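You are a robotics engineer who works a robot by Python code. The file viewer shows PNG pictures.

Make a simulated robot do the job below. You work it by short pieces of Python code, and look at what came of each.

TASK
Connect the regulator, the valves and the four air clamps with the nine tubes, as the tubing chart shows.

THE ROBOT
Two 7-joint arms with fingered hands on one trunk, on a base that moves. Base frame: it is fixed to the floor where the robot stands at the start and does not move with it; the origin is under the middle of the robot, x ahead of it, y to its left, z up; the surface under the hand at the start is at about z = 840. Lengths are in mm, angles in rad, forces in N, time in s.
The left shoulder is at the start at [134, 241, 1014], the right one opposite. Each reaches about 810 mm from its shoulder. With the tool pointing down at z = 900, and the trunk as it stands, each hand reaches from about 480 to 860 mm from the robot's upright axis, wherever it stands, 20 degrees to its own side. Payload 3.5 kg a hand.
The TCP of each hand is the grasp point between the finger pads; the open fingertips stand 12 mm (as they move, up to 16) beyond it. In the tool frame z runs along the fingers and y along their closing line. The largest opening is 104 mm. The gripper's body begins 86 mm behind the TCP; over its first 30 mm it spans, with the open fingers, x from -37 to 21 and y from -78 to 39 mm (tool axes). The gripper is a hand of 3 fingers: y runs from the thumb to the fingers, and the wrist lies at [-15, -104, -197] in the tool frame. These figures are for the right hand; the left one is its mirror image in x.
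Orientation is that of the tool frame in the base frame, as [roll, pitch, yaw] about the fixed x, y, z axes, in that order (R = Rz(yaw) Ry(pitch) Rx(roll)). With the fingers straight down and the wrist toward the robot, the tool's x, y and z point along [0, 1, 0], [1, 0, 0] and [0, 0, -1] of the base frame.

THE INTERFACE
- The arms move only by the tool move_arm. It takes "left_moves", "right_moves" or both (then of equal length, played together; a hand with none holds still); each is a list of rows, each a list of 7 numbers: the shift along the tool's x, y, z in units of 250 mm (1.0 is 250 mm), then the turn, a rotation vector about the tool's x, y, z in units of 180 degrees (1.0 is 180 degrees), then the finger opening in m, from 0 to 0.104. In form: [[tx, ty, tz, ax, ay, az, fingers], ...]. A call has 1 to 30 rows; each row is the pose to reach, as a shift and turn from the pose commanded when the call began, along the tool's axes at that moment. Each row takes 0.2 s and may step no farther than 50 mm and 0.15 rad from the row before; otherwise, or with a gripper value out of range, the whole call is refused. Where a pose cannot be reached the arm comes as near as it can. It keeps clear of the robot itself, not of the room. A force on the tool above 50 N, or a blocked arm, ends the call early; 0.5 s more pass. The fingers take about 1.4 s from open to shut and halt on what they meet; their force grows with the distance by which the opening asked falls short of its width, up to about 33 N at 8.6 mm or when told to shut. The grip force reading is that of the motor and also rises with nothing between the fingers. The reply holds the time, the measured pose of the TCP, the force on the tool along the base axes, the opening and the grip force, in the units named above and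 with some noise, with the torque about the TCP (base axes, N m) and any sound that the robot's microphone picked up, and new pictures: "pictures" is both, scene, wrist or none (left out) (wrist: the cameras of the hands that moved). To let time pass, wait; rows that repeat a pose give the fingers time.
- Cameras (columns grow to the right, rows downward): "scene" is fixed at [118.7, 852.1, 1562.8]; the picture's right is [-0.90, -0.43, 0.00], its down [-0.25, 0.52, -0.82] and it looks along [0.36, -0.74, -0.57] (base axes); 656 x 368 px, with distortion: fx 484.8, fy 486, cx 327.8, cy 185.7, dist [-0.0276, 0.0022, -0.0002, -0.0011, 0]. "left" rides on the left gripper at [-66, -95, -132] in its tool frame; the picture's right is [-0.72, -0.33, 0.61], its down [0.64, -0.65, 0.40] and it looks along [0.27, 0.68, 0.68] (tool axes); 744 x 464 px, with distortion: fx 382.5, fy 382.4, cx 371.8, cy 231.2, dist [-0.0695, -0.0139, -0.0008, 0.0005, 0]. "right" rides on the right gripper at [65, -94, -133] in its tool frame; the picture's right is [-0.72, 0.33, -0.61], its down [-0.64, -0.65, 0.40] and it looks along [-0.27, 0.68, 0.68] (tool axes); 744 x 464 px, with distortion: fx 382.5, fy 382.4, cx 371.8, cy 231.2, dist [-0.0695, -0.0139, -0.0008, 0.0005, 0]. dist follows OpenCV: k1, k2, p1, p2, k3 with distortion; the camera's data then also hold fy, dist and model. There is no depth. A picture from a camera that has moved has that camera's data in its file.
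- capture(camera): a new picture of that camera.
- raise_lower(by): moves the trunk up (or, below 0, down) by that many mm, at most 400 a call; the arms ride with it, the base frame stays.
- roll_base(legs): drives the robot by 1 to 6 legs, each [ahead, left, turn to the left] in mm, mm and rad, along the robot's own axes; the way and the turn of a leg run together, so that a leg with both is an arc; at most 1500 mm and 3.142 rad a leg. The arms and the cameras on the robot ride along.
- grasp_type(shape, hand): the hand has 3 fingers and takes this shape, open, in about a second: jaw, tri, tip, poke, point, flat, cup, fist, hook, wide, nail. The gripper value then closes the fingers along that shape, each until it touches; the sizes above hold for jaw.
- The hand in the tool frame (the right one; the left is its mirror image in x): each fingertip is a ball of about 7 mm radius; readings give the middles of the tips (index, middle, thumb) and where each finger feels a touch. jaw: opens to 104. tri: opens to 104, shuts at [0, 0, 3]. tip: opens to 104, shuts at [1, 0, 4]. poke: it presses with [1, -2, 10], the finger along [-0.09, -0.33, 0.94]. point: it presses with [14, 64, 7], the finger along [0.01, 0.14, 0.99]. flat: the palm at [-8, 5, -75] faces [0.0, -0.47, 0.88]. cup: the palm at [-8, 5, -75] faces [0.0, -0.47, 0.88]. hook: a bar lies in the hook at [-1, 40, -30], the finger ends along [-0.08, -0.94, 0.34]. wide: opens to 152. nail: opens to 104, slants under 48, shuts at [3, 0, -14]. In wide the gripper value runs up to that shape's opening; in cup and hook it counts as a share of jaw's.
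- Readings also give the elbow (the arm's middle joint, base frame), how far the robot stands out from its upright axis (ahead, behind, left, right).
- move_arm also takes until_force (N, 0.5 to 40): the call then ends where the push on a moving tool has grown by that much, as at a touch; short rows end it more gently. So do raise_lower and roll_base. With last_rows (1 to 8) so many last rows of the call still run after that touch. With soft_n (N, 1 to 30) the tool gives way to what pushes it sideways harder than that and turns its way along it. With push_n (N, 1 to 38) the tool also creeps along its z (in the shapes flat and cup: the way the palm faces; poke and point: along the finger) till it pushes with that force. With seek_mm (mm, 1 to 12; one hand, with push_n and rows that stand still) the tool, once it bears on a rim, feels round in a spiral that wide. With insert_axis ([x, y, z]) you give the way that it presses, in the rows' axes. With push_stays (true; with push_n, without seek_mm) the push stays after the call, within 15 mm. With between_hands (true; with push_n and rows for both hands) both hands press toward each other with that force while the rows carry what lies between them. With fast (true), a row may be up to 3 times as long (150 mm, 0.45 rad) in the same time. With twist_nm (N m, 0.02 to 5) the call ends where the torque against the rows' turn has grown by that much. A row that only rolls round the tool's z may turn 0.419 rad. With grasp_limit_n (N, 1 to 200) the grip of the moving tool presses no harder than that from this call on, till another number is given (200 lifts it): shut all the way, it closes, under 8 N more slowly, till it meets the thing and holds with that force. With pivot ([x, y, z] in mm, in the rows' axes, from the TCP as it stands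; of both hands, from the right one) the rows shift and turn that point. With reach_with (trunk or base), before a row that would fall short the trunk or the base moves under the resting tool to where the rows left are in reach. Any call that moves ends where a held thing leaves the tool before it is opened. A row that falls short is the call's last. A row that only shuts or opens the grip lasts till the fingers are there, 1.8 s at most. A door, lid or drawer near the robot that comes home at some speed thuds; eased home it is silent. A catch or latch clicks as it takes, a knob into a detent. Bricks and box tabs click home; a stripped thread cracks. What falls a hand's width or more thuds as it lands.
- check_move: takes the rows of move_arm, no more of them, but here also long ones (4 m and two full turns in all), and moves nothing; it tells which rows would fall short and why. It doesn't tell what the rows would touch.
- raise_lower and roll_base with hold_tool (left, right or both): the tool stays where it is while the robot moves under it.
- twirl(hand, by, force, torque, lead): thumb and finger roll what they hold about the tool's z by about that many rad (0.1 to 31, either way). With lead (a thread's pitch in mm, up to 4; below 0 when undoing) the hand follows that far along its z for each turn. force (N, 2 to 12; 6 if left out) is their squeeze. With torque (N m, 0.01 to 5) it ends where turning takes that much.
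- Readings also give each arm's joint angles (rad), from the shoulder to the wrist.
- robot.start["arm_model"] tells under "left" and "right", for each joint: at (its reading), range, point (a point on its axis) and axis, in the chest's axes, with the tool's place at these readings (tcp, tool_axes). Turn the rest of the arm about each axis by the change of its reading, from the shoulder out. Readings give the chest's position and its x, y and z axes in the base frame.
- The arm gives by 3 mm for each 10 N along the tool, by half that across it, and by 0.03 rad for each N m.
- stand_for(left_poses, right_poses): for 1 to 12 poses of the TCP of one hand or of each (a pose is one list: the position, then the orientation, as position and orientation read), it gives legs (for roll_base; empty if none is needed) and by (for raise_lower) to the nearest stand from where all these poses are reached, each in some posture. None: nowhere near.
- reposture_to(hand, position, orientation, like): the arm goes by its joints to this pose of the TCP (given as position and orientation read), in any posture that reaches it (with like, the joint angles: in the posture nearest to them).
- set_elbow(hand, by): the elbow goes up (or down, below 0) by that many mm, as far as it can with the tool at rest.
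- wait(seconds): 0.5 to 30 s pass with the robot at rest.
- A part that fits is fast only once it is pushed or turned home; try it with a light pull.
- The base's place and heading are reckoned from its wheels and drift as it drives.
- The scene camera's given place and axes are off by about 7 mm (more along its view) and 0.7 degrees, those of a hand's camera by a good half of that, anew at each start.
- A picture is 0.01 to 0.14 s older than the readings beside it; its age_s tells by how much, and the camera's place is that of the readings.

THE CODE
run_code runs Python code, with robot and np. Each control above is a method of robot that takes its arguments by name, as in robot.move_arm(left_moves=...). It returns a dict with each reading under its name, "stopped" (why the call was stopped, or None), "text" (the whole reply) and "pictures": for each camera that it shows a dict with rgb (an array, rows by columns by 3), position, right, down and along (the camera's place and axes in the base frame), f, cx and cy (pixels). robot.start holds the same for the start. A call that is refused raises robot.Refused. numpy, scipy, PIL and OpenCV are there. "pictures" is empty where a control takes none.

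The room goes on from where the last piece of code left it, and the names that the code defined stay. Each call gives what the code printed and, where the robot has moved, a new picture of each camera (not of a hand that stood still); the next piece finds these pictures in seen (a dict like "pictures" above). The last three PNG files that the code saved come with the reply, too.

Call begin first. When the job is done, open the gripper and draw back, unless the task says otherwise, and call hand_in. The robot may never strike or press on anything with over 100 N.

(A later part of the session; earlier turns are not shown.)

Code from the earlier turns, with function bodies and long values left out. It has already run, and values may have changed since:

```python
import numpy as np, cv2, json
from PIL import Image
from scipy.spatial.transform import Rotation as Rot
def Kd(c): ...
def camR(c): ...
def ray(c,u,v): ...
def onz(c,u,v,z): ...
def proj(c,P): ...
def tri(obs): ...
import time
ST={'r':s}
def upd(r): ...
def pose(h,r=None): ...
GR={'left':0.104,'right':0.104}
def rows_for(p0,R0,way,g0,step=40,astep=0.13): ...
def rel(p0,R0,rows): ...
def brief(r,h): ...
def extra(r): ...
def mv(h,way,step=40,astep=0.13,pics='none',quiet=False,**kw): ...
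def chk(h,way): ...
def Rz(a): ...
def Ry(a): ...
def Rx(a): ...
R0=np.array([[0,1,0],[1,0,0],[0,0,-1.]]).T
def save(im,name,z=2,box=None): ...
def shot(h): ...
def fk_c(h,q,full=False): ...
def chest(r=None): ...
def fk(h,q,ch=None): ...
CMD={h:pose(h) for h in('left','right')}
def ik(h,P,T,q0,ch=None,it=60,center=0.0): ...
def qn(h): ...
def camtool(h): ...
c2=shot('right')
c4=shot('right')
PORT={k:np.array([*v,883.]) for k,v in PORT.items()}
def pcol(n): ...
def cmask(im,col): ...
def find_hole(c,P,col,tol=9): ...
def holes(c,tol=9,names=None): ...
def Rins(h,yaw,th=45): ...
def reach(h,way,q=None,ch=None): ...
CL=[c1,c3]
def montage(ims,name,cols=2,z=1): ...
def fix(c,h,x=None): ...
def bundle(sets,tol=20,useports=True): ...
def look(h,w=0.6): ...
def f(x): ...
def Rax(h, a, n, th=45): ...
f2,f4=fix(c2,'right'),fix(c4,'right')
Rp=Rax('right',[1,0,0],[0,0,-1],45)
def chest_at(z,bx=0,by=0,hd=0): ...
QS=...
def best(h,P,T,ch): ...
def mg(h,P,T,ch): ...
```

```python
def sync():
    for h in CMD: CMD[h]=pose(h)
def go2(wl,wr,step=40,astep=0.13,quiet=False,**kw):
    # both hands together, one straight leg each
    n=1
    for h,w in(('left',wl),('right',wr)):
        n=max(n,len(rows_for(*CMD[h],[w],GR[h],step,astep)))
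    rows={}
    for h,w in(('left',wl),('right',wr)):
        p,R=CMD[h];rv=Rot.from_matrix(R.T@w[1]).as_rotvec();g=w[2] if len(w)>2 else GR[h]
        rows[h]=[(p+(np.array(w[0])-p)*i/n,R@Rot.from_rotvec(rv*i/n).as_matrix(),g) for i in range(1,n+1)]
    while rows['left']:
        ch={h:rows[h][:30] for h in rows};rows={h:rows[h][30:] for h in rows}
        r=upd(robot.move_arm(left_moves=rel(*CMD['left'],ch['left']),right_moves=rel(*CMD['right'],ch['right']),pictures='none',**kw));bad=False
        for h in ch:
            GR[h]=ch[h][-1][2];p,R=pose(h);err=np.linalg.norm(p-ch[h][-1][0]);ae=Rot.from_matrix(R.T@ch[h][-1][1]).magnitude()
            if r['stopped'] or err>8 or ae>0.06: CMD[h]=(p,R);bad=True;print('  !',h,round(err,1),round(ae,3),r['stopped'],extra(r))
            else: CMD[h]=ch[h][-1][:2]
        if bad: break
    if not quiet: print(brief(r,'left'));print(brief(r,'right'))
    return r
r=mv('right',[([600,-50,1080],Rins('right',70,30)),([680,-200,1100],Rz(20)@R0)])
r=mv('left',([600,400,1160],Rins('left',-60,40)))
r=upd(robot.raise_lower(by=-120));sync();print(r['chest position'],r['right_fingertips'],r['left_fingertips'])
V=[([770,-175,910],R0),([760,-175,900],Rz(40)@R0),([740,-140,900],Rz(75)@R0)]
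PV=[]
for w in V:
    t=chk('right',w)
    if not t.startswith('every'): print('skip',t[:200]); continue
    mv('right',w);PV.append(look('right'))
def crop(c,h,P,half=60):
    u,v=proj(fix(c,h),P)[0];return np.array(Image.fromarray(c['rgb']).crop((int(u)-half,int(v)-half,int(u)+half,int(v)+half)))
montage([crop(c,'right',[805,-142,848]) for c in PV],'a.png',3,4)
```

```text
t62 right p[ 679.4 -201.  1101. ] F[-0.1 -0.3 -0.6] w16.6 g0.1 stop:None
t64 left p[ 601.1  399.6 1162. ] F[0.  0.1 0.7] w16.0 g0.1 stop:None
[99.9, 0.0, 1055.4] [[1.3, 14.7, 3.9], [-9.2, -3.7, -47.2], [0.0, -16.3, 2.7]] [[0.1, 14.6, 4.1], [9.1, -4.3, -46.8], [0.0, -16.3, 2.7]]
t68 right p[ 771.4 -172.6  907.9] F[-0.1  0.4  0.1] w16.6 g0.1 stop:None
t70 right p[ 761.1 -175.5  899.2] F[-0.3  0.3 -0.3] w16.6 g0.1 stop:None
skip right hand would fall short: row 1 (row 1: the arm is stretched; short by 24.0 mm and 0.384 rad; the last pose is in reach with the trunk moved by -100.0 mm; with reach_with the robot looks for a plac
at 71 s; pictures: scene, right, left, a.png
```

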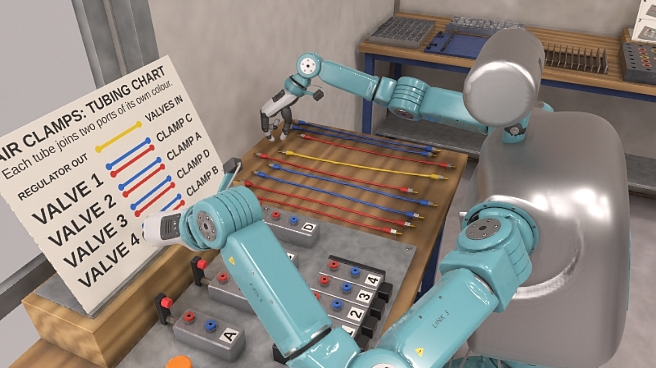

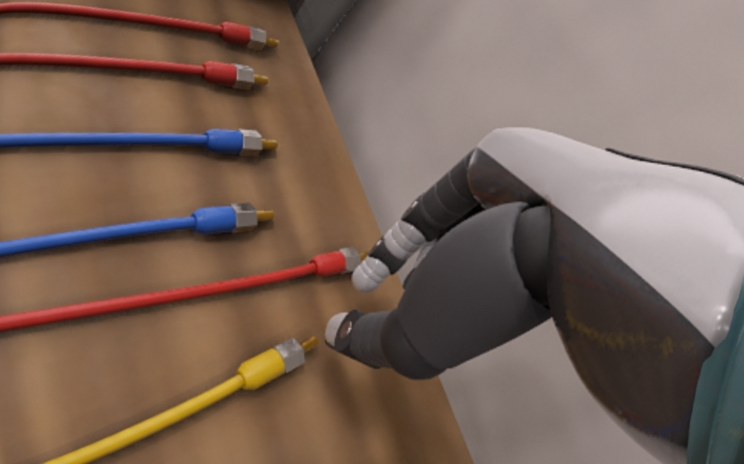

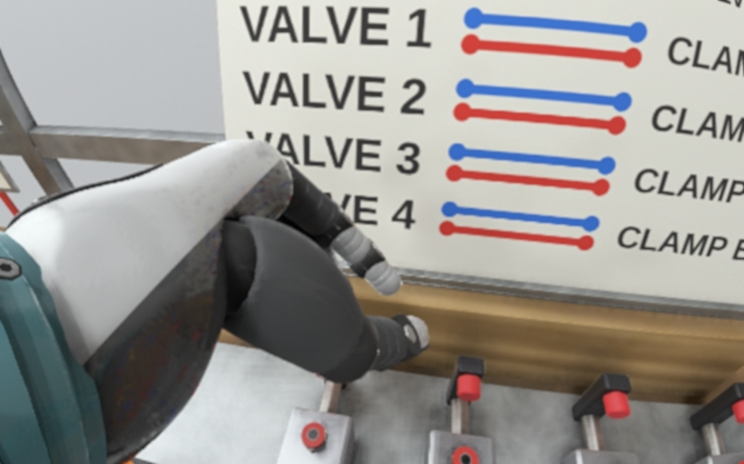

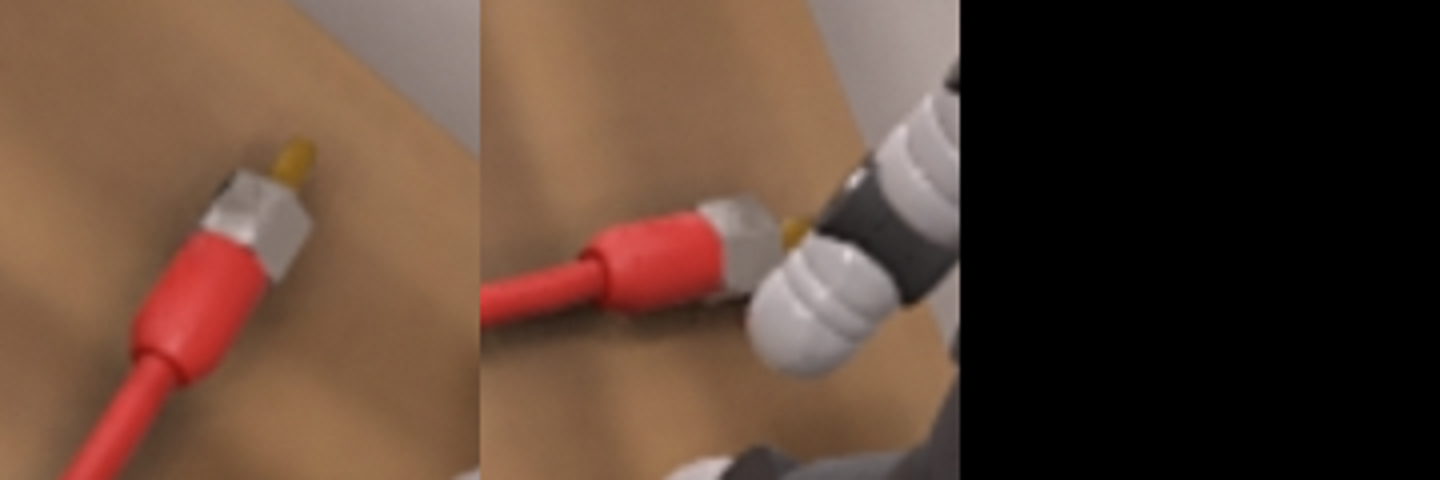

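```python
DIM=dict(Ls=21.,rs=7.,Lh=12.,rh=8.,Lst=16.,rst=2.8,rt=3.)
def parts(D,Lt=14):
    Ls=D['Ls']
    return [(-Ls-Lt,-Ls,D['rt'],1),(-Ls,-Ls+2,D['rs']-1.9,1),(-Ls+2,-Ls+4,D['rs']-0.7,1),(-Ls+4,0,D['rs'],1),(0,D['Lh'],D['rh'],2),(D['Lh'],D['Lh']+D['Lst'],D['rst'],3)]
def cast(o,d,p,a,prt):
    w=o-p;wa=w@a;da=d@a;wp=w-wa*a;A=1-da**2+1e-9;B=d@wp;C0=wp@wp
    tb=np.full(len(d),np.inf);cl=np.zeros(len(d),np.int8);sb=np.zeros(len(d));da=np.where(np.abs(da)<1e-9,1e-9,da)
    for s0,s1,r,k in prt:
        disc=B*B-A*(C0-r*r);ok=disc>0;sq=np.sqrt(np.maximum(disc,0))
        ta=(s0-wa)/da;tc=(s1-wa)/da
        tin=np.maximum((-B-sq)/A,np.minimum(ta,tc));tout=np.minimum((-B+sq)/A,np.maximum(ta,tc))
        hit=ok&(tin<tout)&(tin<tb);tb[hit]=tin[hit];cl[hit]=k
    return cl,tb
def colness(im,col):
    f=im.astype(np.float32)+4;R,G,B=f[...,0],f[...,1],f[...,2]
    if col=='r': v=((R-G)/R-0.33)/(0.60-0.33)
    if col=='b': v=((B-R)/np.maximum(B,R)-0.1)/(0.5-0.1)
    if col=='y': v=np.minimum(((G-B)/G-0.40)/(0.68-0.40),(G/R-0.6)/0.1)
    return np.clip(v,0,1)
def brassness(im):
    f=im.astype(np.float32)+4;R,G,B=f[...,0],f[...,1],f[...,2]
    return np.clip(np.minimum(((G-B)/G-0.33)/(0.55-0.33),(G/R-0.5)/0.12),0,1)
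class View:
    def __init__(s,c,col,p,a,pad=12,occ=None,Lt=14):
        s.c=c;uv=proj(c,[p-a*(21+Lt),p+a*28]);q=(p-c['position'])@camR(c);s.sc=c['f']/q[2];m=pad*s.sc+4;H,W=c['rgb'].shape[:2]
        s.x0,s.y0=[int(max(0,v)) for v in uv.min(0)-m];s.x1=int(min(W,uv[:,0].max()+m));s.y1=int(min(H,uv[:,1].max()+m))
        s.im=c['rgb'][s.y0:s.y1,s.x0:s.x1];s.ss=2
        U,V=np.meshgrid(s.x0-.5+(np.arange((s.x1-s.x0)*s.ss)+.5)/s.ss,s.y0-.5+(np.arange((s.y1-s.y0)*s.ss)+.5)/s.ss);s.sh=U.shape
        K,dd=Kd(c);n=cv2.undistortPoints(np.stack([U.ravel(),V.ravel()],1)[:,None],K,dd)[:,0]
        d=np.c_[n,np.ones(len(n))]@camR(c).T;s.d=d/np.linalg.norm(d,axis=1)[:,None];s.o=np.array(c['position'])
        s.C=colness(s.im,col);s.B=brassness(s.im);s.col=col
        s.occ=None if occ is None else occ(s)
    def dn(s,m): return cv2.resize(m.reshape(s.sh).astype(np.float32),(s.x1-s.x0,s.y1-s.y0),interpolation=cv2.INTER_AREA)
    def rend(s,p,a,D,Lt=14):
        cl,t=cast(s.o,s.d,p,a,parts(D,Lt+25));return s.dn(cl==1),s.dn(cl==2),s.dn(cl==3)
    def weights(s,p,a,D,Lt=14,grow=4):
        m=s.dn(cast(s.o,s.d,p,a,[(-D['Ls']-Lt,-D['Ls'],3+grow,1),(-D['Ls'],D['Lh']-2,8+grow,1)])[0]>0)
        e=s.dn(cast(s.o,s.d,p,a,[(-D['Ls']-Lt-40,-D['Ls']-Lt,3.5,1)])[0]>0)
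        b=s.dn(cast(s.o,s.d,p,a,[(D['Lh']-3,D['Lh']+D['Lst']+grow,3+grow,1)])[0]>0)
        s.wc=m*(1-0*e);s.wb=b
        if s.col=='y':
            st=s.dn(cast(s.o,s.d,p,a,[(D['Lh']-2,D['Lh']+D['Lst']+grow,3+grow,1)])[0]>0);s.wc=s.wc*(1-st)
            sl=s.dn(cast(s.o,s.d,p,a,[(-D['Ls'],3,9,1)])[0]>0);s.wb=s.wb*(1-sl)
        if s.occ is not None: s.wc=s.wc*(1-s.occ);s.wb=s.wb*(1-s.occ)
    def res(s,p,a,D,sig,Lt=14):
        c,h,b=s.rend(p,a,D,Lt);g=lambda x,k:cv2.GaussianBlur(x,(0,0),k)
        return np.r_[g((g(c,.7)-s.C)*s.wc,sig).ravel(),0.8*g((g(b,.7)-s.B)*s.wb,sig).ravel()]/s.sc
    def over(s,p,a,D,z=4):
        im=cv2.resize(s.im,None,fx=z,fy=z,interpolation=cv2.INTER_CUBIC).copy()
        for m,cc in zip(s.rend(p,a,D),[(255,255,255),(0,255,255),(0,255,0)]):
            M=(cv2.resize(m,None,fx=z,fy=z,interpolation=cv2.INTER_CUBIC)>.5).astype(np.uint8)
            cv2.drawContours(im,cv2.findContours(M,cv2.RETR_LIST,cv2.CHAIN_APPROX_NONE)[0],-1,cc,1)
        return im
def perp(a):
    e=np.eye(3)[np.argmin(np.abs(a))];u=np.cross(a,e);u/=np.linalg.norm(u);return u,np.cross(a,u)
def gn(f,x,st,n=6):
    r=f(x)
    for k in range(n):
        J=np.array([(f(x+np.eye(len(x))[i]*st[i])-f(x-np.eye(len(x))[i]*st[i]))/(2*st[i]) for i in range(len(x))]).T
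        H=J.T@J;dx=-np.linalg.solve(H+1e-3*np.eye(len(x)),J.T@r)
        for al in(1,.5,.2):
            r2=f(x+al*dx)
            if r2@r2<r@r: x=x+al*dx;r=r2;break
        else: break
        if np.abs(dx/st).max()<0.05: break
    return x,r@r,H
def fitplug(cs,col,p,a,prior=None,dims=(),occ=None,sched=((3,9),(1.5,5),(0.6,3)),Lt=14):
    p=np.array(p,float);a=np.array(a,float);a/=np.linalg.norm(a);D=dict(DIM)
    for sig,grow in sched:
        vs=[View(c,col,p,a,9+grow,None if occ is None else occ[i],Lt) for i,c in enumerate(cs)]
        for v in vs: v.weights(p,a,D,Lt,grow)
        u,w=perp(a)
        def un(x):
            aa=a+(x[3]*u+x[4]*w)/25;DD=dict(D)
            for k,n in enumerate(dims): DD[n]=D[n]+x[5+k]
            return p+x[:3],aa/np.linalg.norm(aa),DD
        def f(x):
            pp,aa,DD=un(x);r=[v.res(pp,aa,DD,sig*v.sc/1.5,Lt) for v in vs]
            if prior: r.append(np.array(prior(pp,aa),float))
            return np.concatenate(r)
        x,cost,H=gn(f,np.zeros(5+len(dims)),np.full(5+len(dims),0.3+0.2*sig));p,a,D=un(x)
    return dict(p=p,a=a,D=D,cost=cost,vs=vs)
def show(F,name='a.png',z=4): montage([v.over(F['p'],F['a'],F['D'],z) for v in F['vs']],name,len(F['vs']))
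t0=time.time()
cs=[fix(c,'right') for c in(PV[0],PV[1],c4)]
F=fitplug(cs,'b',[738,-106,848],[1,0,0],dims=('Ls','rs','Lst','rst','rt'))
print(F['p'],np.round(F['a'],3).tolist(),F['D'],F['cost'],time.time()-t0);show(F)
```

```text
[ 738.4 -107.2  847.6] [1.0, 0.02, 0.021] {'Ls': np.float64(19.88287876095064), 'rs': np.float64(6.551589550534112), 'Lh': 12.0, 'rh': 8.0, 'Lst': np.float64(13.122003365403605), 'rst': np.float64(2.3865058625013935), 'rt': np.float64(2.7822718393597605)} 37.14697619611073 6.061009407043457
at 71 s; pictures: a.png
```

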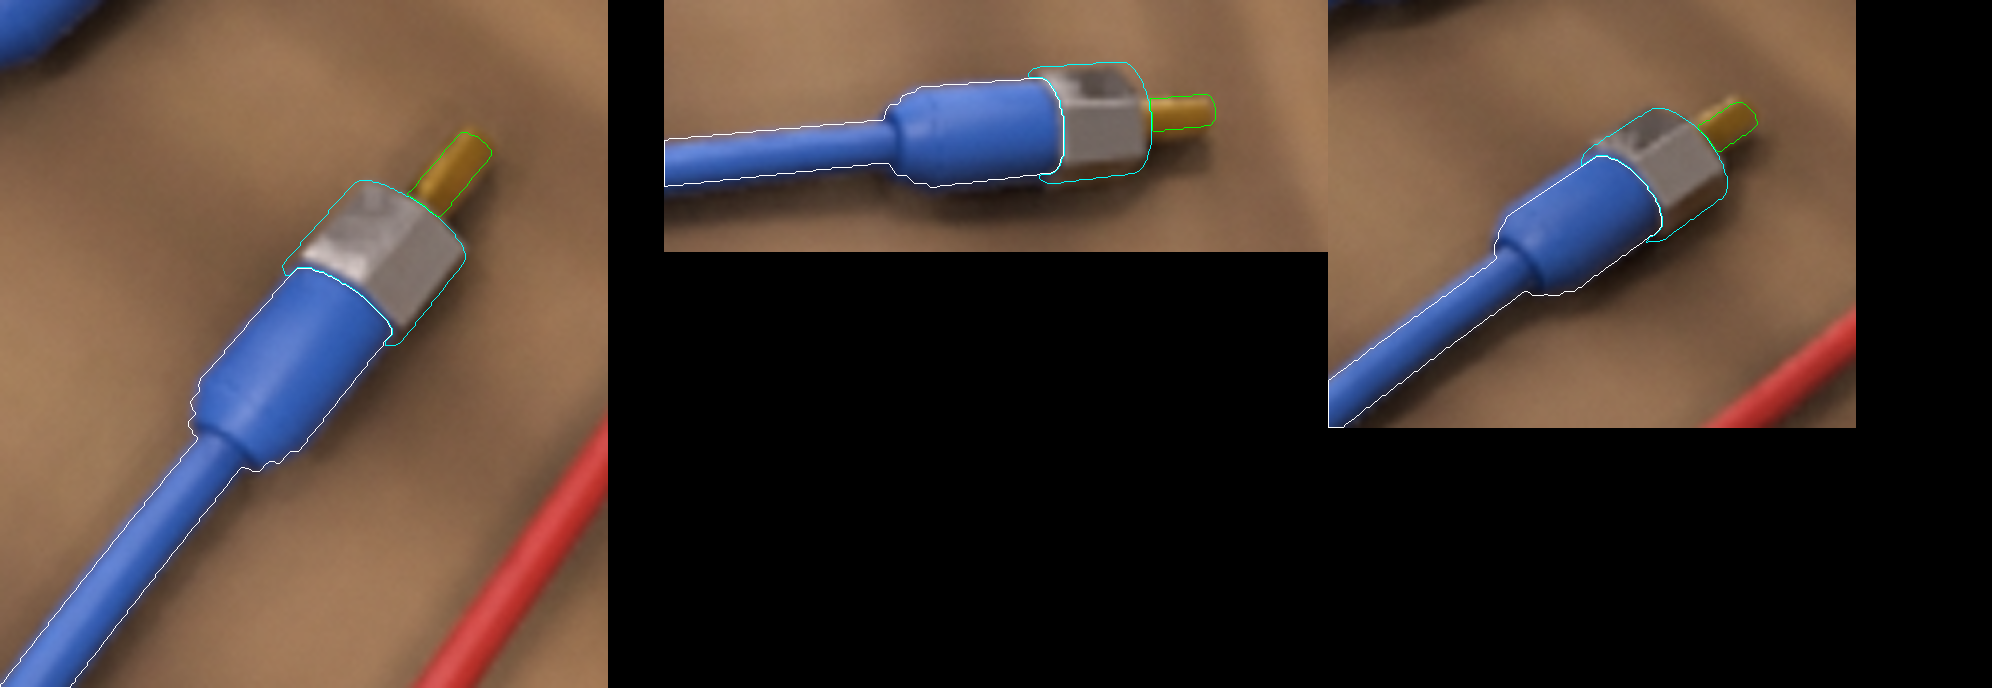

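```python
DIM.update(Ls=20.,rs=6.5,Lh=11.,rh=7.3,Lst=14.,rst=2.45,rt=2.75)
ZT=847.2
flat=lambda p,a:[(p[2]-ZT)*1.0,a[2]*40]
FAR={}
for n,col,p0,cs in[('R1','r',[774,21,847],[PV[1],CL[-1]]),('R2','r',[760,-7,847],[PV[1]]),('B1','b',[752,-57,847],[PV[1],c4]),('B2','b',[738,-107,847],[PV[1],c4,PV[0]]),('R3','r',[801,-141,847],[PV[0],c4]),('Y','y',[740,-186,847],[PV[1],c4]),('R4','r',[738,-291,847],[c2])]:
    cs=[fix(c,'right') for c in cs if not any(c is x for x in CL)]
    if n=='R1': p0=onz(cs[0],250,37,ZT)
    if n=='R2': p0=onz(cs[0],235,75,ZT)
    if n=='B1': p0=onz(cs[0],241,142,ZT)
    F=fitplug(cs,col,p0,[1,0,0],flat);FAR[n]=F;print(n,F['p'],round(np.degrees(np.arctan2(F['a'][1],F['a'][0])),1),round(F['cost'],1))
PIN=np.array([0.6,-0.8,3.3])
def pin(h): return PIN*([1,1,1] if h=='right' else [-.3,1,1])
def graspose(h,p,a,n,th=45,sg=-6.5):
    R=Rax(h,a,n,th);return p+a*sg-R@pin(h),R
F=FAR['R3'];a=F['a']*[1,1,0];a/=np.linalg.norm(a)
gp,gR=graspose('right',np.r_[F['p'][:2],ZT],a,[0,0,-1])
way=[(np.array([740,-170,960.]),Rz(40)@R0,0.03),(gp+[-10,0,90],gR),(gp+[0,0,25],gR)]
print(chk('right',way+[(gp,gR)]))
```

```text
R1 [786.2  38.1 847.1] 2.7 8.3
R2 [765.1  -4.1 847.4] 2.3 8.4
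B1 [756.6 -56.4 846.8] 0.1 41.2
B2 [ 738.6 -107.2  847.4] 1.2 42.6
R3 [ 800.5 -141.6  848.1] 2.0 24.2
Y [ 739.7 -186.7  848.3] 8.6 37.3
R4 [ 735.4 -293.1  847.3] 2.9 11.3
every row is in reach
right fingertips at the last pose, as now bent (base frame): [[795.0, -126.0, 845.0], [766.0, -146.0, 889.0], [796.0, -156.0, 847.0]]
at 71 s; pictures: scene
```

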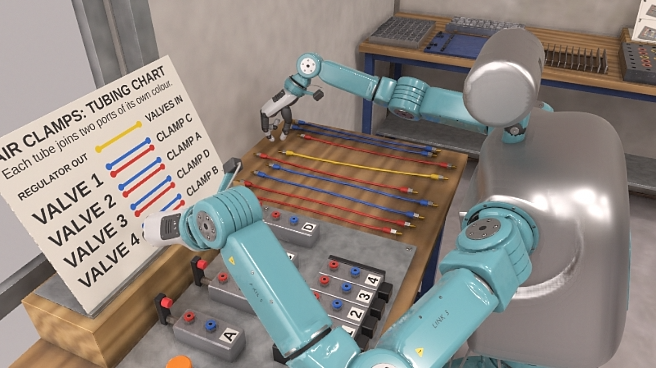

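```python
r=mv('right',way);print(r['right_joint angles'],r['right_elbow'],r['right_fingertips'])
w=([640,60,1020],Rins('left',-85,45));print(chk('left',[([600,250,1060],Rins('left',-70,45)),w]))
c=look('right')
F=fitplug([fix(c,'right'),fix(PV[0],'right')],'r',FAR['R3']['p'],FAR['R3']['a']);print(F['p'],F['a']*57);show(F)
```

```text
t74 right p[ 794.5 -138.3  875.4] F[ 0.7 -0.6  0.5] w29.9 g0.1 stop:None
[1.504, 0.305, -0.735, 0.871, 1.351, -1.014, -1.658] [402.9, -313.2, 968.8] [[0.6, 21.5, 4.5], [-9.2, -3.7, -47.2], [-0.4, -22.9, 3.3]]
every row is in reach
left fingertips at the last pose, as now bent (base frame): [[655.0, 59.0, 1016.0], [633.0, 99.0, 1045.0], [624.0, 57.0, 1016.0]]
[ 801.1 -141.9  846.4] [56.9  2.1  1.6]
at 74 s; pictures: scene, right, a.png
```

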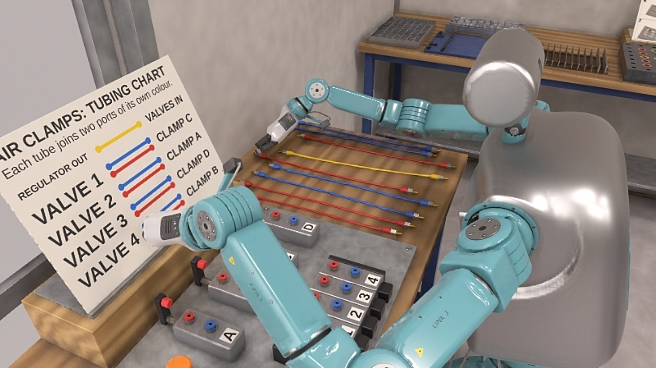

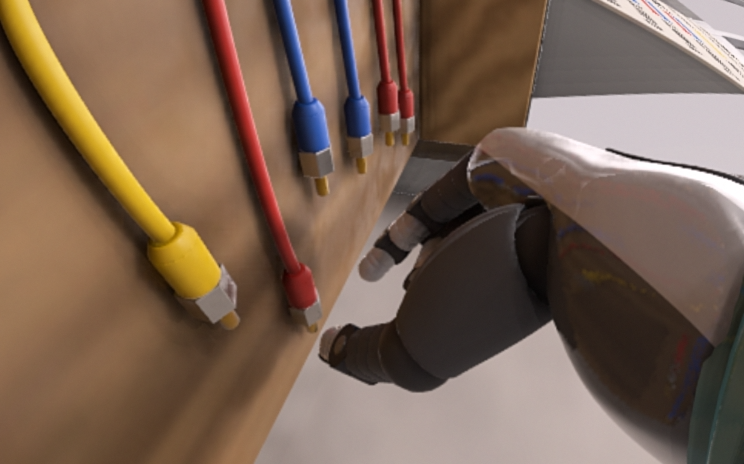

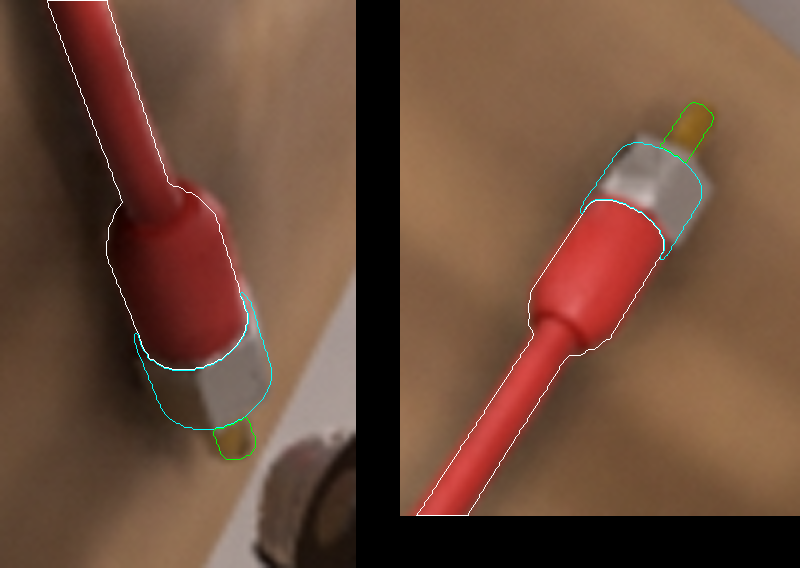

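```python
mv('left',[([600,250,1060],Rins('left',-70,45)),w])
r=mv('right',[(gp+[0,0,8],gR,0.028)])
r=mv('right',[(gp+[0,0,-2],gR)],step=2,until_force=2.0)
print(r['text'])
c=look('right');cl=shot('left')
montage([crop(c,'right',gp,70),crop(cl,'left',gp,70)],'a.png',2,5)
```

```text
t77 left p[ 641.5   59.  1019.8] F[0.7 0.8 0.9] w16.0 g0.1 stop:None
t77 right p[ 793.4 -138.7  859.1] F[0.5 0.  0.3] w29.0 g0.0 stop:None
  ! 3.6 0.002 stopped in row 5 (right hand): the force on the tool changed by as much as was asked; the commanded pose now lies on the row's line, as far along as the tool got ['right_touch: [[3.4, 23.3, 12.3], -, -]', "right joints allow a turn about the tool's z of: [3.491, -0.349]", "stopped in row 5 (right hand): the force on the tool changed by as much as was asked; the commanded pose now lies on the row's line, as far along as the tool got"]
t79 right p[ 794.2 -140.2  850.7] F[-0.1  0.5  0.9] w29.0 g0.2 stop:stopped in row 5 (right hand): the force on the tool changed by as much as was asked; the commanded pose now lies on the row's line, as far along as the tool got
time: 78.9
left_position: [641.8, 59.0, 1019.3]
left_orientation: [-3.141, 0.788, 1.661]
left_contact_force: [0.2, 0.2, -0.3]
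left_ft_torque: [-0.01, 0.01, 0.05]
left_width: 16.0
left_grip_force: 0.1
left_shape: tip
left_fingertips: [[0.1, 14.6, 4.1], [9.1, -4.3, -46.8], [0.0, -16.3, 2.7]]
left_joint angles: [1.545, 0.545, -0.791, 1.737, 1.063, -1.278, 1.328]
left_elbow: [380.7, 381.7, 988.9]
right_position: [794.2, -140.2, 850.7]
right_orientation: [-3.141, 0.787, -3.104]
right_contact_force: [-0.1, 0.5, 0.9]
right_ft_torque: [-0.03, -0.05, -0.01]
right_width: 29.0
right_grip_force: 0.2
right_shape: tip
right_fingertips: [[-0.7, 21.2, 4.0], [-9.2, -3.7, -47.2], [-1.1, -21.5, 3.1]]
right_touch: [[3.4, 23.3, 12.3], -, -]
right_joint angles: [1.461, 0.298, -0.728, 0.855, 1.353, -0.979, -1.698]
right_elbow: [397.7, -311.9, 955.7]
right joints allow a turn about the tool's z of: [3.491, -0.349]
trunk travel left (down, up): [-150.0, 604.0]
robot x, y, heading: [1.2, 1.0, -0.003]
stands out: [811.0, 240.0, 456.0, 384.0]
chest position: [100.9, -0.0, 1055.4]
chest axes: [[0.9605, 0.0, -0.2783], [0.0, 1.0, 0.0], [0.2783, 0.0, 0.9605]]
stopped in row 5 (right hand): the force on the tool changed by as much as was asked; the commanded pose now lies on the row's line, as far along as the tool got
at 80 s; pictures: scene, right, left, a.png
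```

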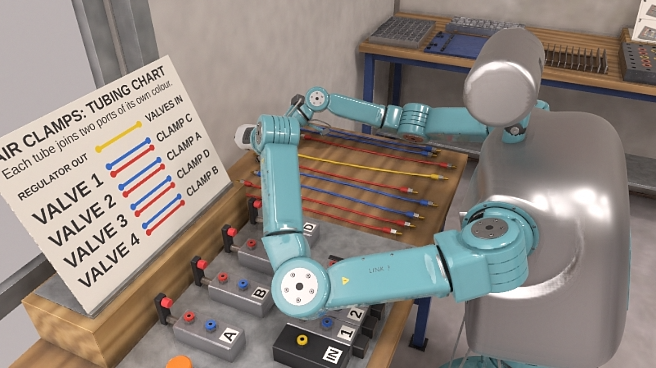

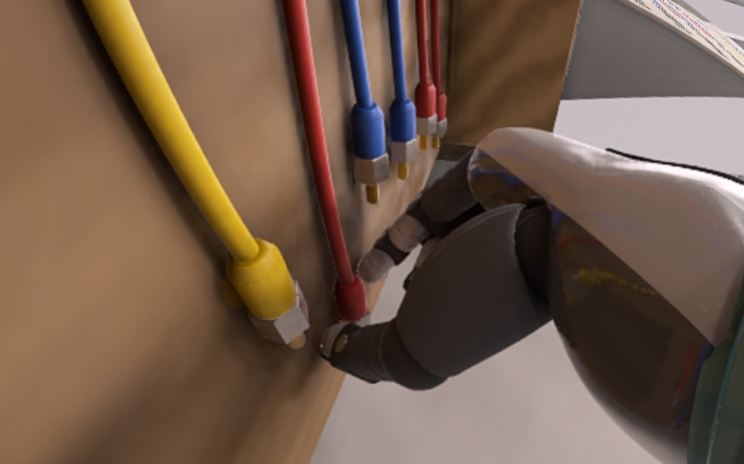

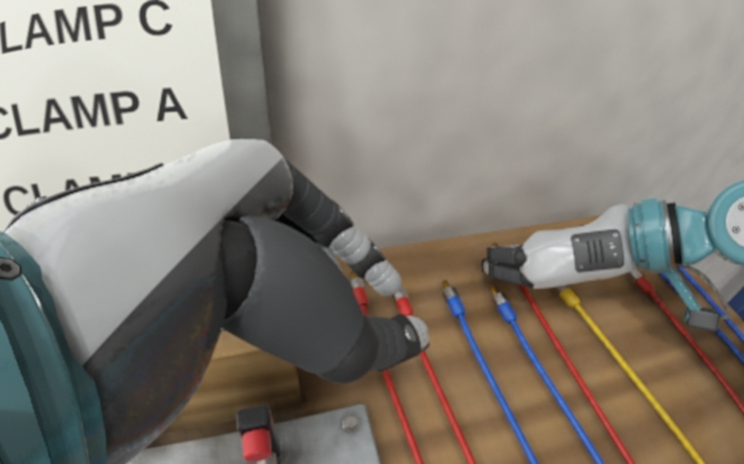

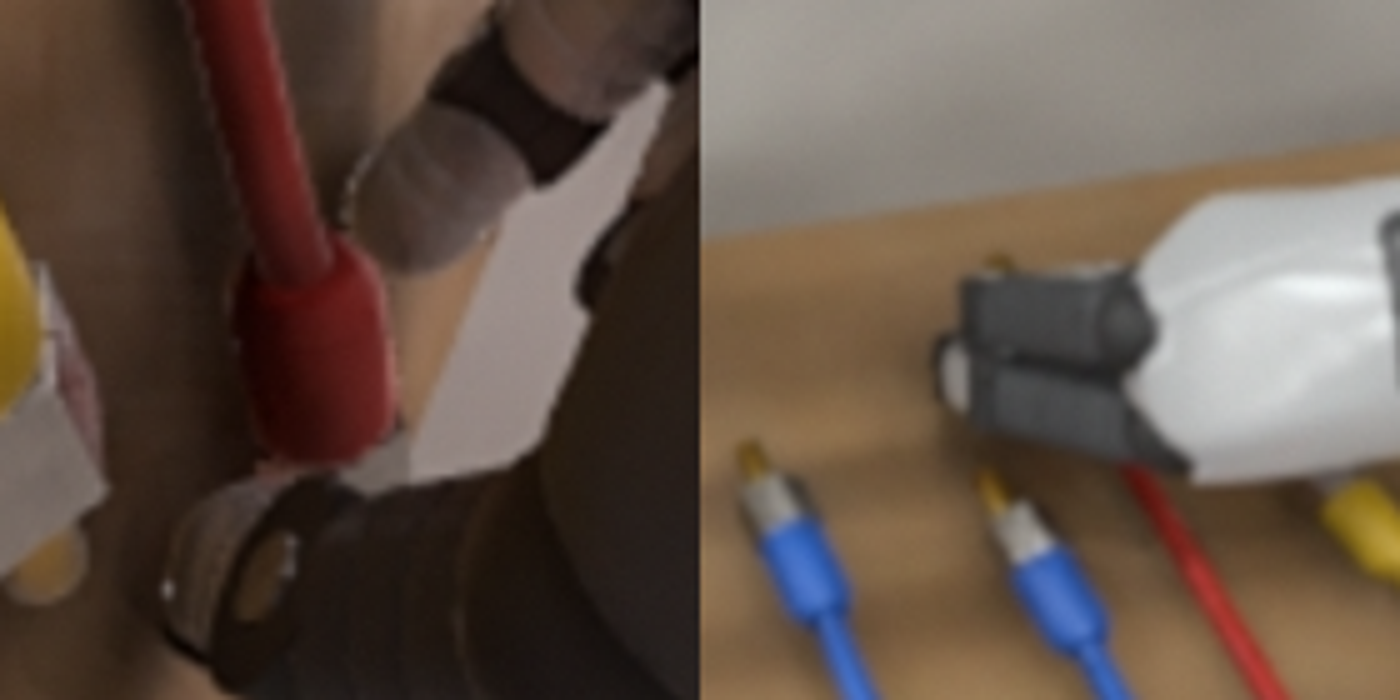

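```python
def hinfo(h):
    r=ST['r'];return f"{h} tips {r[h+'_fingertips']} touch {r.get(h+'_touch')} w {r[h+'_width']} g {r[h+'_grip_force']} {[l for l in extra(r) if 'allow a turn' not in l and '_touch' not in l]}"
p,R=CMD['right']
r=mv('right',[(p+[0,0,0.3],R,0.0),(p+[0,0,0.3],R,0.0),(p+[0,0,0.3],R,0.0)],grasp_limit_n=20);print(hinfo('right'))
ca=shot('right')
r=mv('right',[(p+[0,0,30],R,0.0)],step=8);print(hinfo('right'))
cb=look('right');print(hinfo('right'))
montage([x['rgb'][230:380,280:430] for x in(ca,cb)],'a.png',2,4)
```

```text
t81 right p[ 793.6 -140.5  853.4] F[-0.8  0.1  3.1] w9.0 g15.6 stop:None
right tips [[2.6, 10.2, 3.4], [-9.8, -3.5, -49.8], [0.5, -13.1, 2.9]] touch [[2.8, 6.5, 7.4], None, [1.2, -7.9, 4.1]] w 9.0 g 15.6 ['left_mean force: [0.01, -0.24, 0.14]', 'right_mean force: [0.03, 0.46, 2.17]']
t82 right p[ 793.  -141.2  880.4] F[-0.7  0.1 -0.6] w10.5 g9.3 stop:None
right tips [[1.2, 8.6, 4.0], [-8.6, -1.9, -59.4], [0.9, -14.1, 2.5]] touch [[1.1, 5.2, 5.2], None, [0.6, -8.9, 4.1]] w 10.5 g 9.3 []
right tips [[1.2, 8.6, 4.0], [-8.6, -1.9, -59.4], [0.9, -14.1, 2.5]] touch [[0.7, 5.0, 4.4], None, [0.9, -8.5, 3.7]] w 10.5 g 9.4 ['left_mean force: [0.63, -0.38, 0.31]', 'right_mean force: [-0.02, -0.23, 0.03]']
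at 83 s; pictures: scene, right, a.png
```

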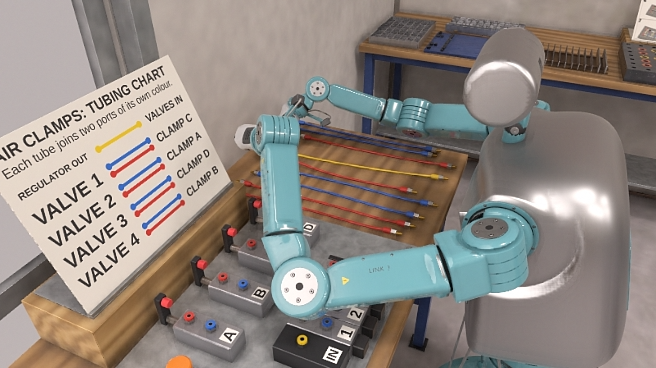

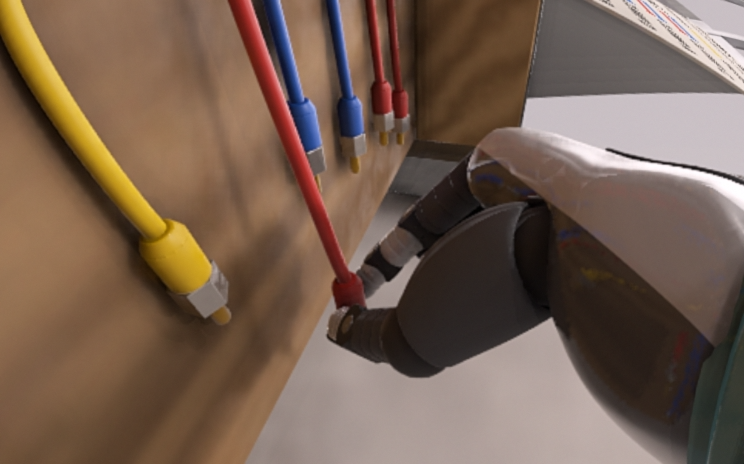

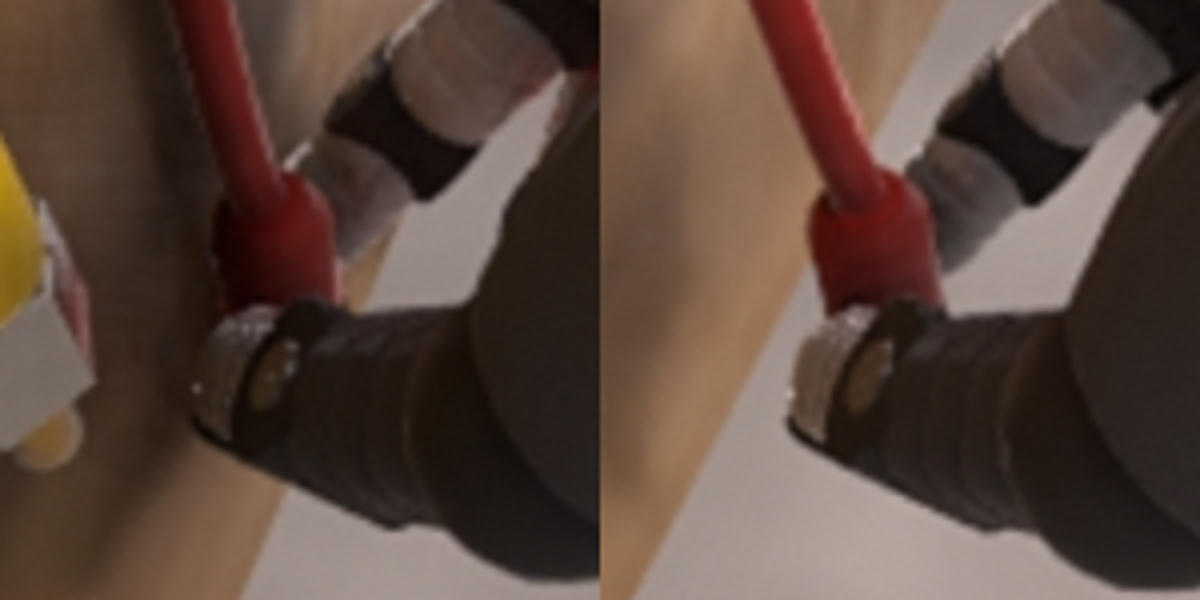

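```python
wl=([520,230,1080],Rins('left',-100,50));print(chk('left',wl));mv('left',wl)
wr=([720,-141,1050],gR);print(chk('right',wr))
r=mv('right',wr,step=15);cb=look('right');print(hinfo('right'));shot('left')
sc=shot('scene');save(sc,'a.png',4,(230,40,480,260))
```

```text
every row is in reach
left fingertips at the last pose, as now bent (base frame): [[536.0, 224.0, 1077.0], [525.0, 272.0, 1103.0], [505.0, 230.0, 1078.0]]
t84 left p[ 521.3  229.3 1080.4] F[ 0.3 -0.6  0.6] w16.0 g0.0 stop:None
every row is in reach
right fingertips at the last pose, as now bent (base frame): [[721.0, -132.0, 1046.0], [684.0, -144.0, 1098.0], [720.0, -155.0, 1048.0]]
t88 right p[ 718.4 -140.5 1048.4] F[ 0.7 -0.5 -1.9] w10.6 g9.5 stop:None
right tips [[1.2, 8.6, 4.0], [-8.6, -1.9, -59.4], [0.9, -14.1, 2.5]] touch [[1.2, 4.6, 5.0], None, [1.0, -8.8, 4.0]] w 10.6 g 8.8 ['left_mean force: [0.22, -0.14, 0.11]', 'right_mean force: [0.14, -0.03, -0.56]']
at 88 s; pictures: scene, right, left, a.png
```

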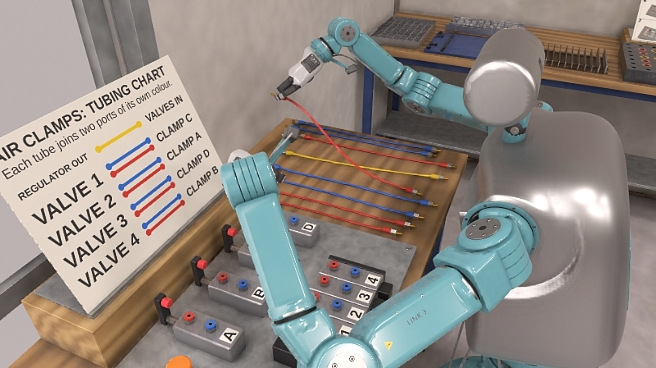

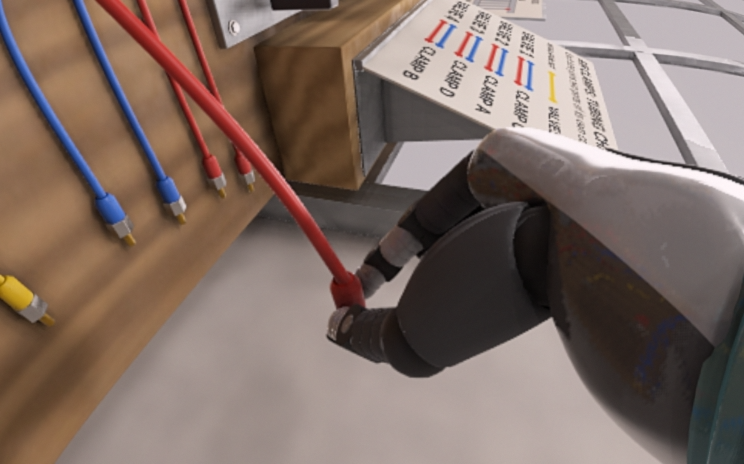

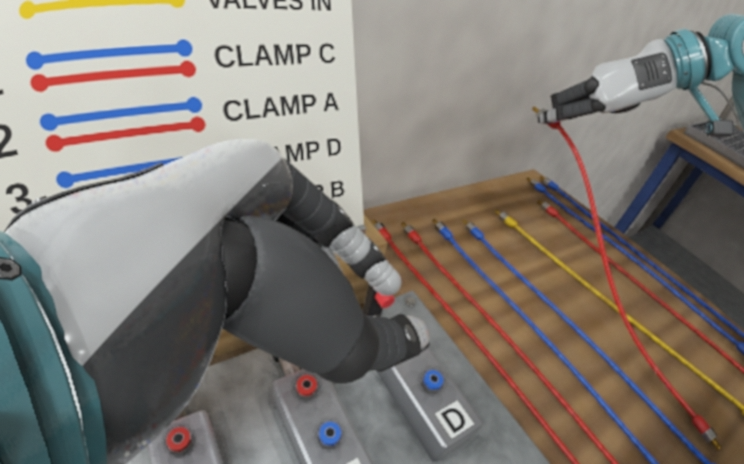

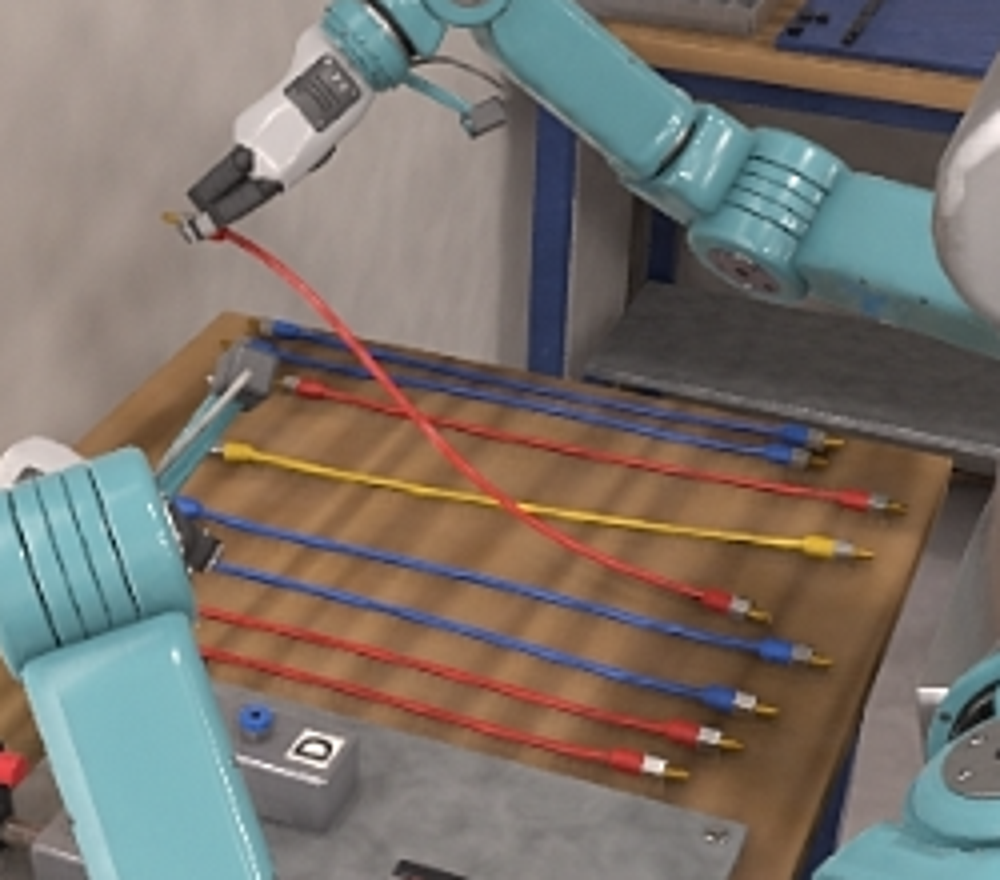

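```python
def Rflop(h,yaw,dirn,beta,th=45):
    d=np.radians(dirn);ax=np.cross([0,0,1.],[np.cos(d),np.sin(d),0])
    return Rot.from_rotvec(ax*np.radians(beta)).as_matrix()@Rins(h,yaw,th)
way=[([660,-141,1140],Rflop('right',140,180,75)),([600,-141,1230],Rflop('right',100,175,50))]
reach('right',way);print(chk('right',way))
```

```text
[ 660 -141 1140] err 0 0.0 margin 0.84 q [1.6, 0.56, -0.45, 1.48, 1.57, -1.16, -0.65] elbow [ 379. -390. 1009.]
[ 600 -141 1230] err 0 0.0 margin 0.67 q [1.68, 0.73, -0.5, 1.84, 1.23, -1.05, 0.61] elbow [ 354. -430. 1036.]
every row is in reach
right fingertips at the last pose, as now bent (base frame): [[606.0, -136.0, 1234.0], [575.0, -186.0, 1261.0], [590.0, -142.0, 1219.0]]
at 88 s; pictures: scene
```

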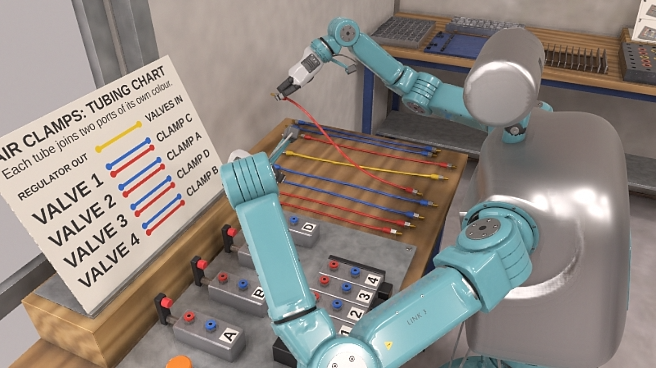

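```python
r=mv('right',way,step=12,astep=0.06);upd(robot.wait(seconds=2));cb2=shot('right');print(hinfo('right'));cl=shot('left')
sc=shot('scene');save(sc,'a.png',4,(230,0,480,260))
```

```text
! 47.8 0.34 stopped in row 23 (right hand): the held thing left the tool; the commanded pose is now the measured one ["right joints allow a turn about the tool's z of: [3.316, -1.745]", 'heard: thud', 'stopped in row 23 (right hand): the held thing left the tool; the commanded pose is now the measured one']
t93 right p[ 625.3 -141.5 1189.5] F[-0.5 -0.3 -0.8] w0.0 g1.6 stop:stopped in row 23 (right hand): the held thing left the tool; the commanded pose is now the measured one
right tips [[1.7, 1.4, 3.7], [-8.6, -2.5, -57.8], [-3.4, -5.2, 2.1]] touch None w 0.0 g 20.1 ['left_mean force: [0.17, -0.01, -0.07]', 'right_mean force: [-0.19, 0.03, -0.07]']
at 96 s; pictures: scene, right, a.png
```

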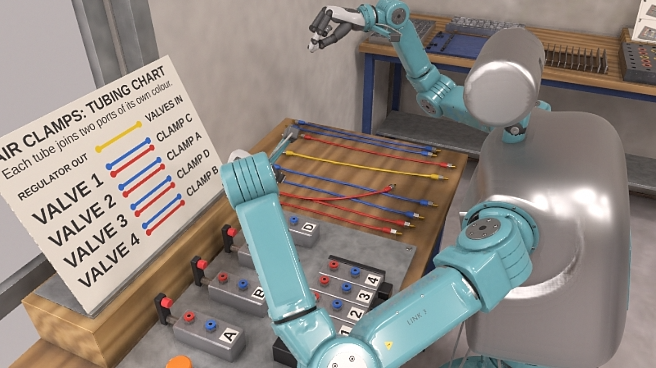

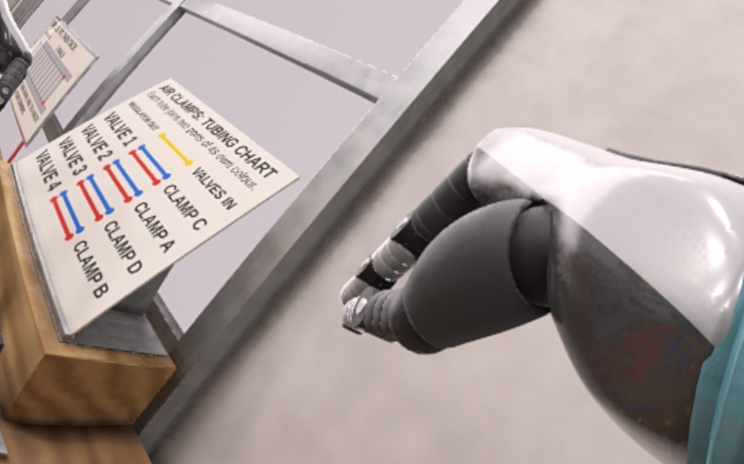

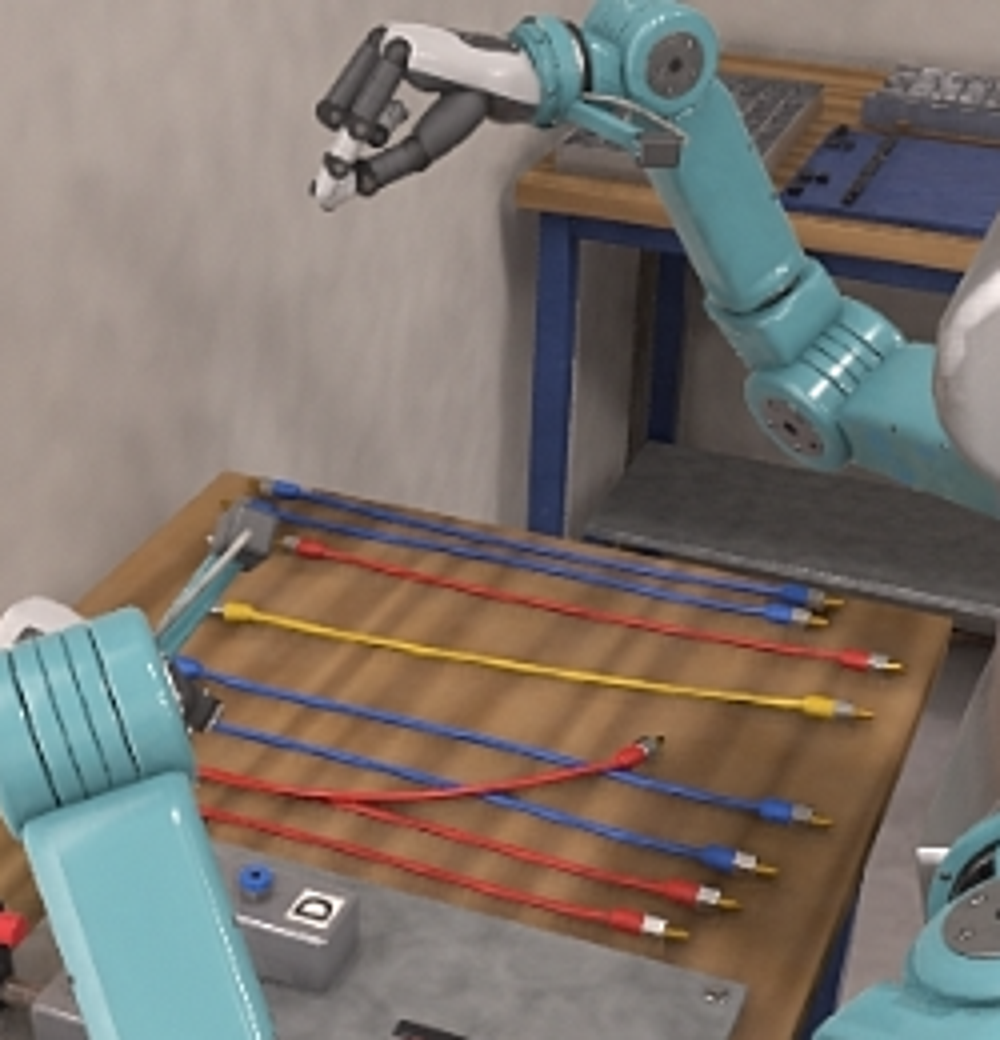

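```python
LOG=['red tube slipped from two-finger pinch at ~35 cm and fell back on the table']
r=mv('right',(CMD['right'][0],CMD['right'][1],0.03),grasp_limit_n=200)
for shp in('tri','jaw'):
    upd(robot.grasp_type(shape=shp,hand='right'))
    for g in(0.03,0.012):
        mv('right',[(*CMD['right'],g)],quiet=True);upd(robot.wait(seconds=.6));print(shp,hinfo('right'))
upd(robot.grasp_type(shape='jaw',hand='left'))
wl=([520,150,1050],Rins('left',-105,40),0.03);print(chk('left',wl));mv('left',wl)
wr=([680,-120,1020],Rz(25)@R0,0.03);print(chk('right',wr));mv('right',wr)
c=look('right');cl=shot('left')
```

```text
t99 right p[ 625.4 -141.5 1189.4] F[-0.7 -0.8 -0.1] w29.8 g0.0 stop:None
tri right tips [[8.0, 21.9, 4.4], [-9.5, 22.5, 3.9], [-0.1, -23.0, 3.2]] touch None w 30.3 g 0.1 ['left_mean force: [0.22, 0.16, 0.45]', 'right_mean force: [-0.02, 0.47, -0.02]']
tri right tips [[9.7, 13.2, 3.8], [-8.0, 13.1, 4.1], [-0.1, -14.3, 3.2]] touch None w 10.7 g 0.1 ['left_mean force: [-0.17, -0.11, 0.06]', 'right_mean force: [-0.15, -0.28, 0.25]']
jaw right tips [[5.6, 22.0, 4.0], [-10.6, 22.0, 3.7], [0.7, -22.3, 3.0]] touch None w 27.3 g 0.0 ['left_mean force: [0.14, 0.29, -0.22]', 'right_mean force: [-0.31, -0.09, -0.08]']
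jaw right tips [[6.1, 13.2, 3.9], [-10.7, 13.2, 3.7], [0.1, -13.9, 3.0]] touch None w 11.2 g 0.1 ['left_mean force: [-0.21, 0.11, -0.16]', 'right_mean force: [-0.06, -0.13, 0.25]']
every row is in reach
left fingertips at the last pose, as now bent (base frame): [[572.0, 128.0, 1051.0], [579.0, 140.0, 1040.0], [465.0, 162.0, 1049.0]]
t111 left p[ 520.6  150.8 1049.8] F[ 0.6 -0.3  0. ] w36.8 g0.1 stop:None
every row is in reach
right fingertips at the last pose, as now bent (base frame): [[689.0, -108.0, 1016.0], [696.0, -124.0, 1016.0], [667.0, -125.0, 1017.0]]
t114 right p[ 679.  -120.1 1020.6] F[-0.2  0.   0.1] w28.1 g0.0 stop:None
at 114 s; pictures: scene, right, left
```

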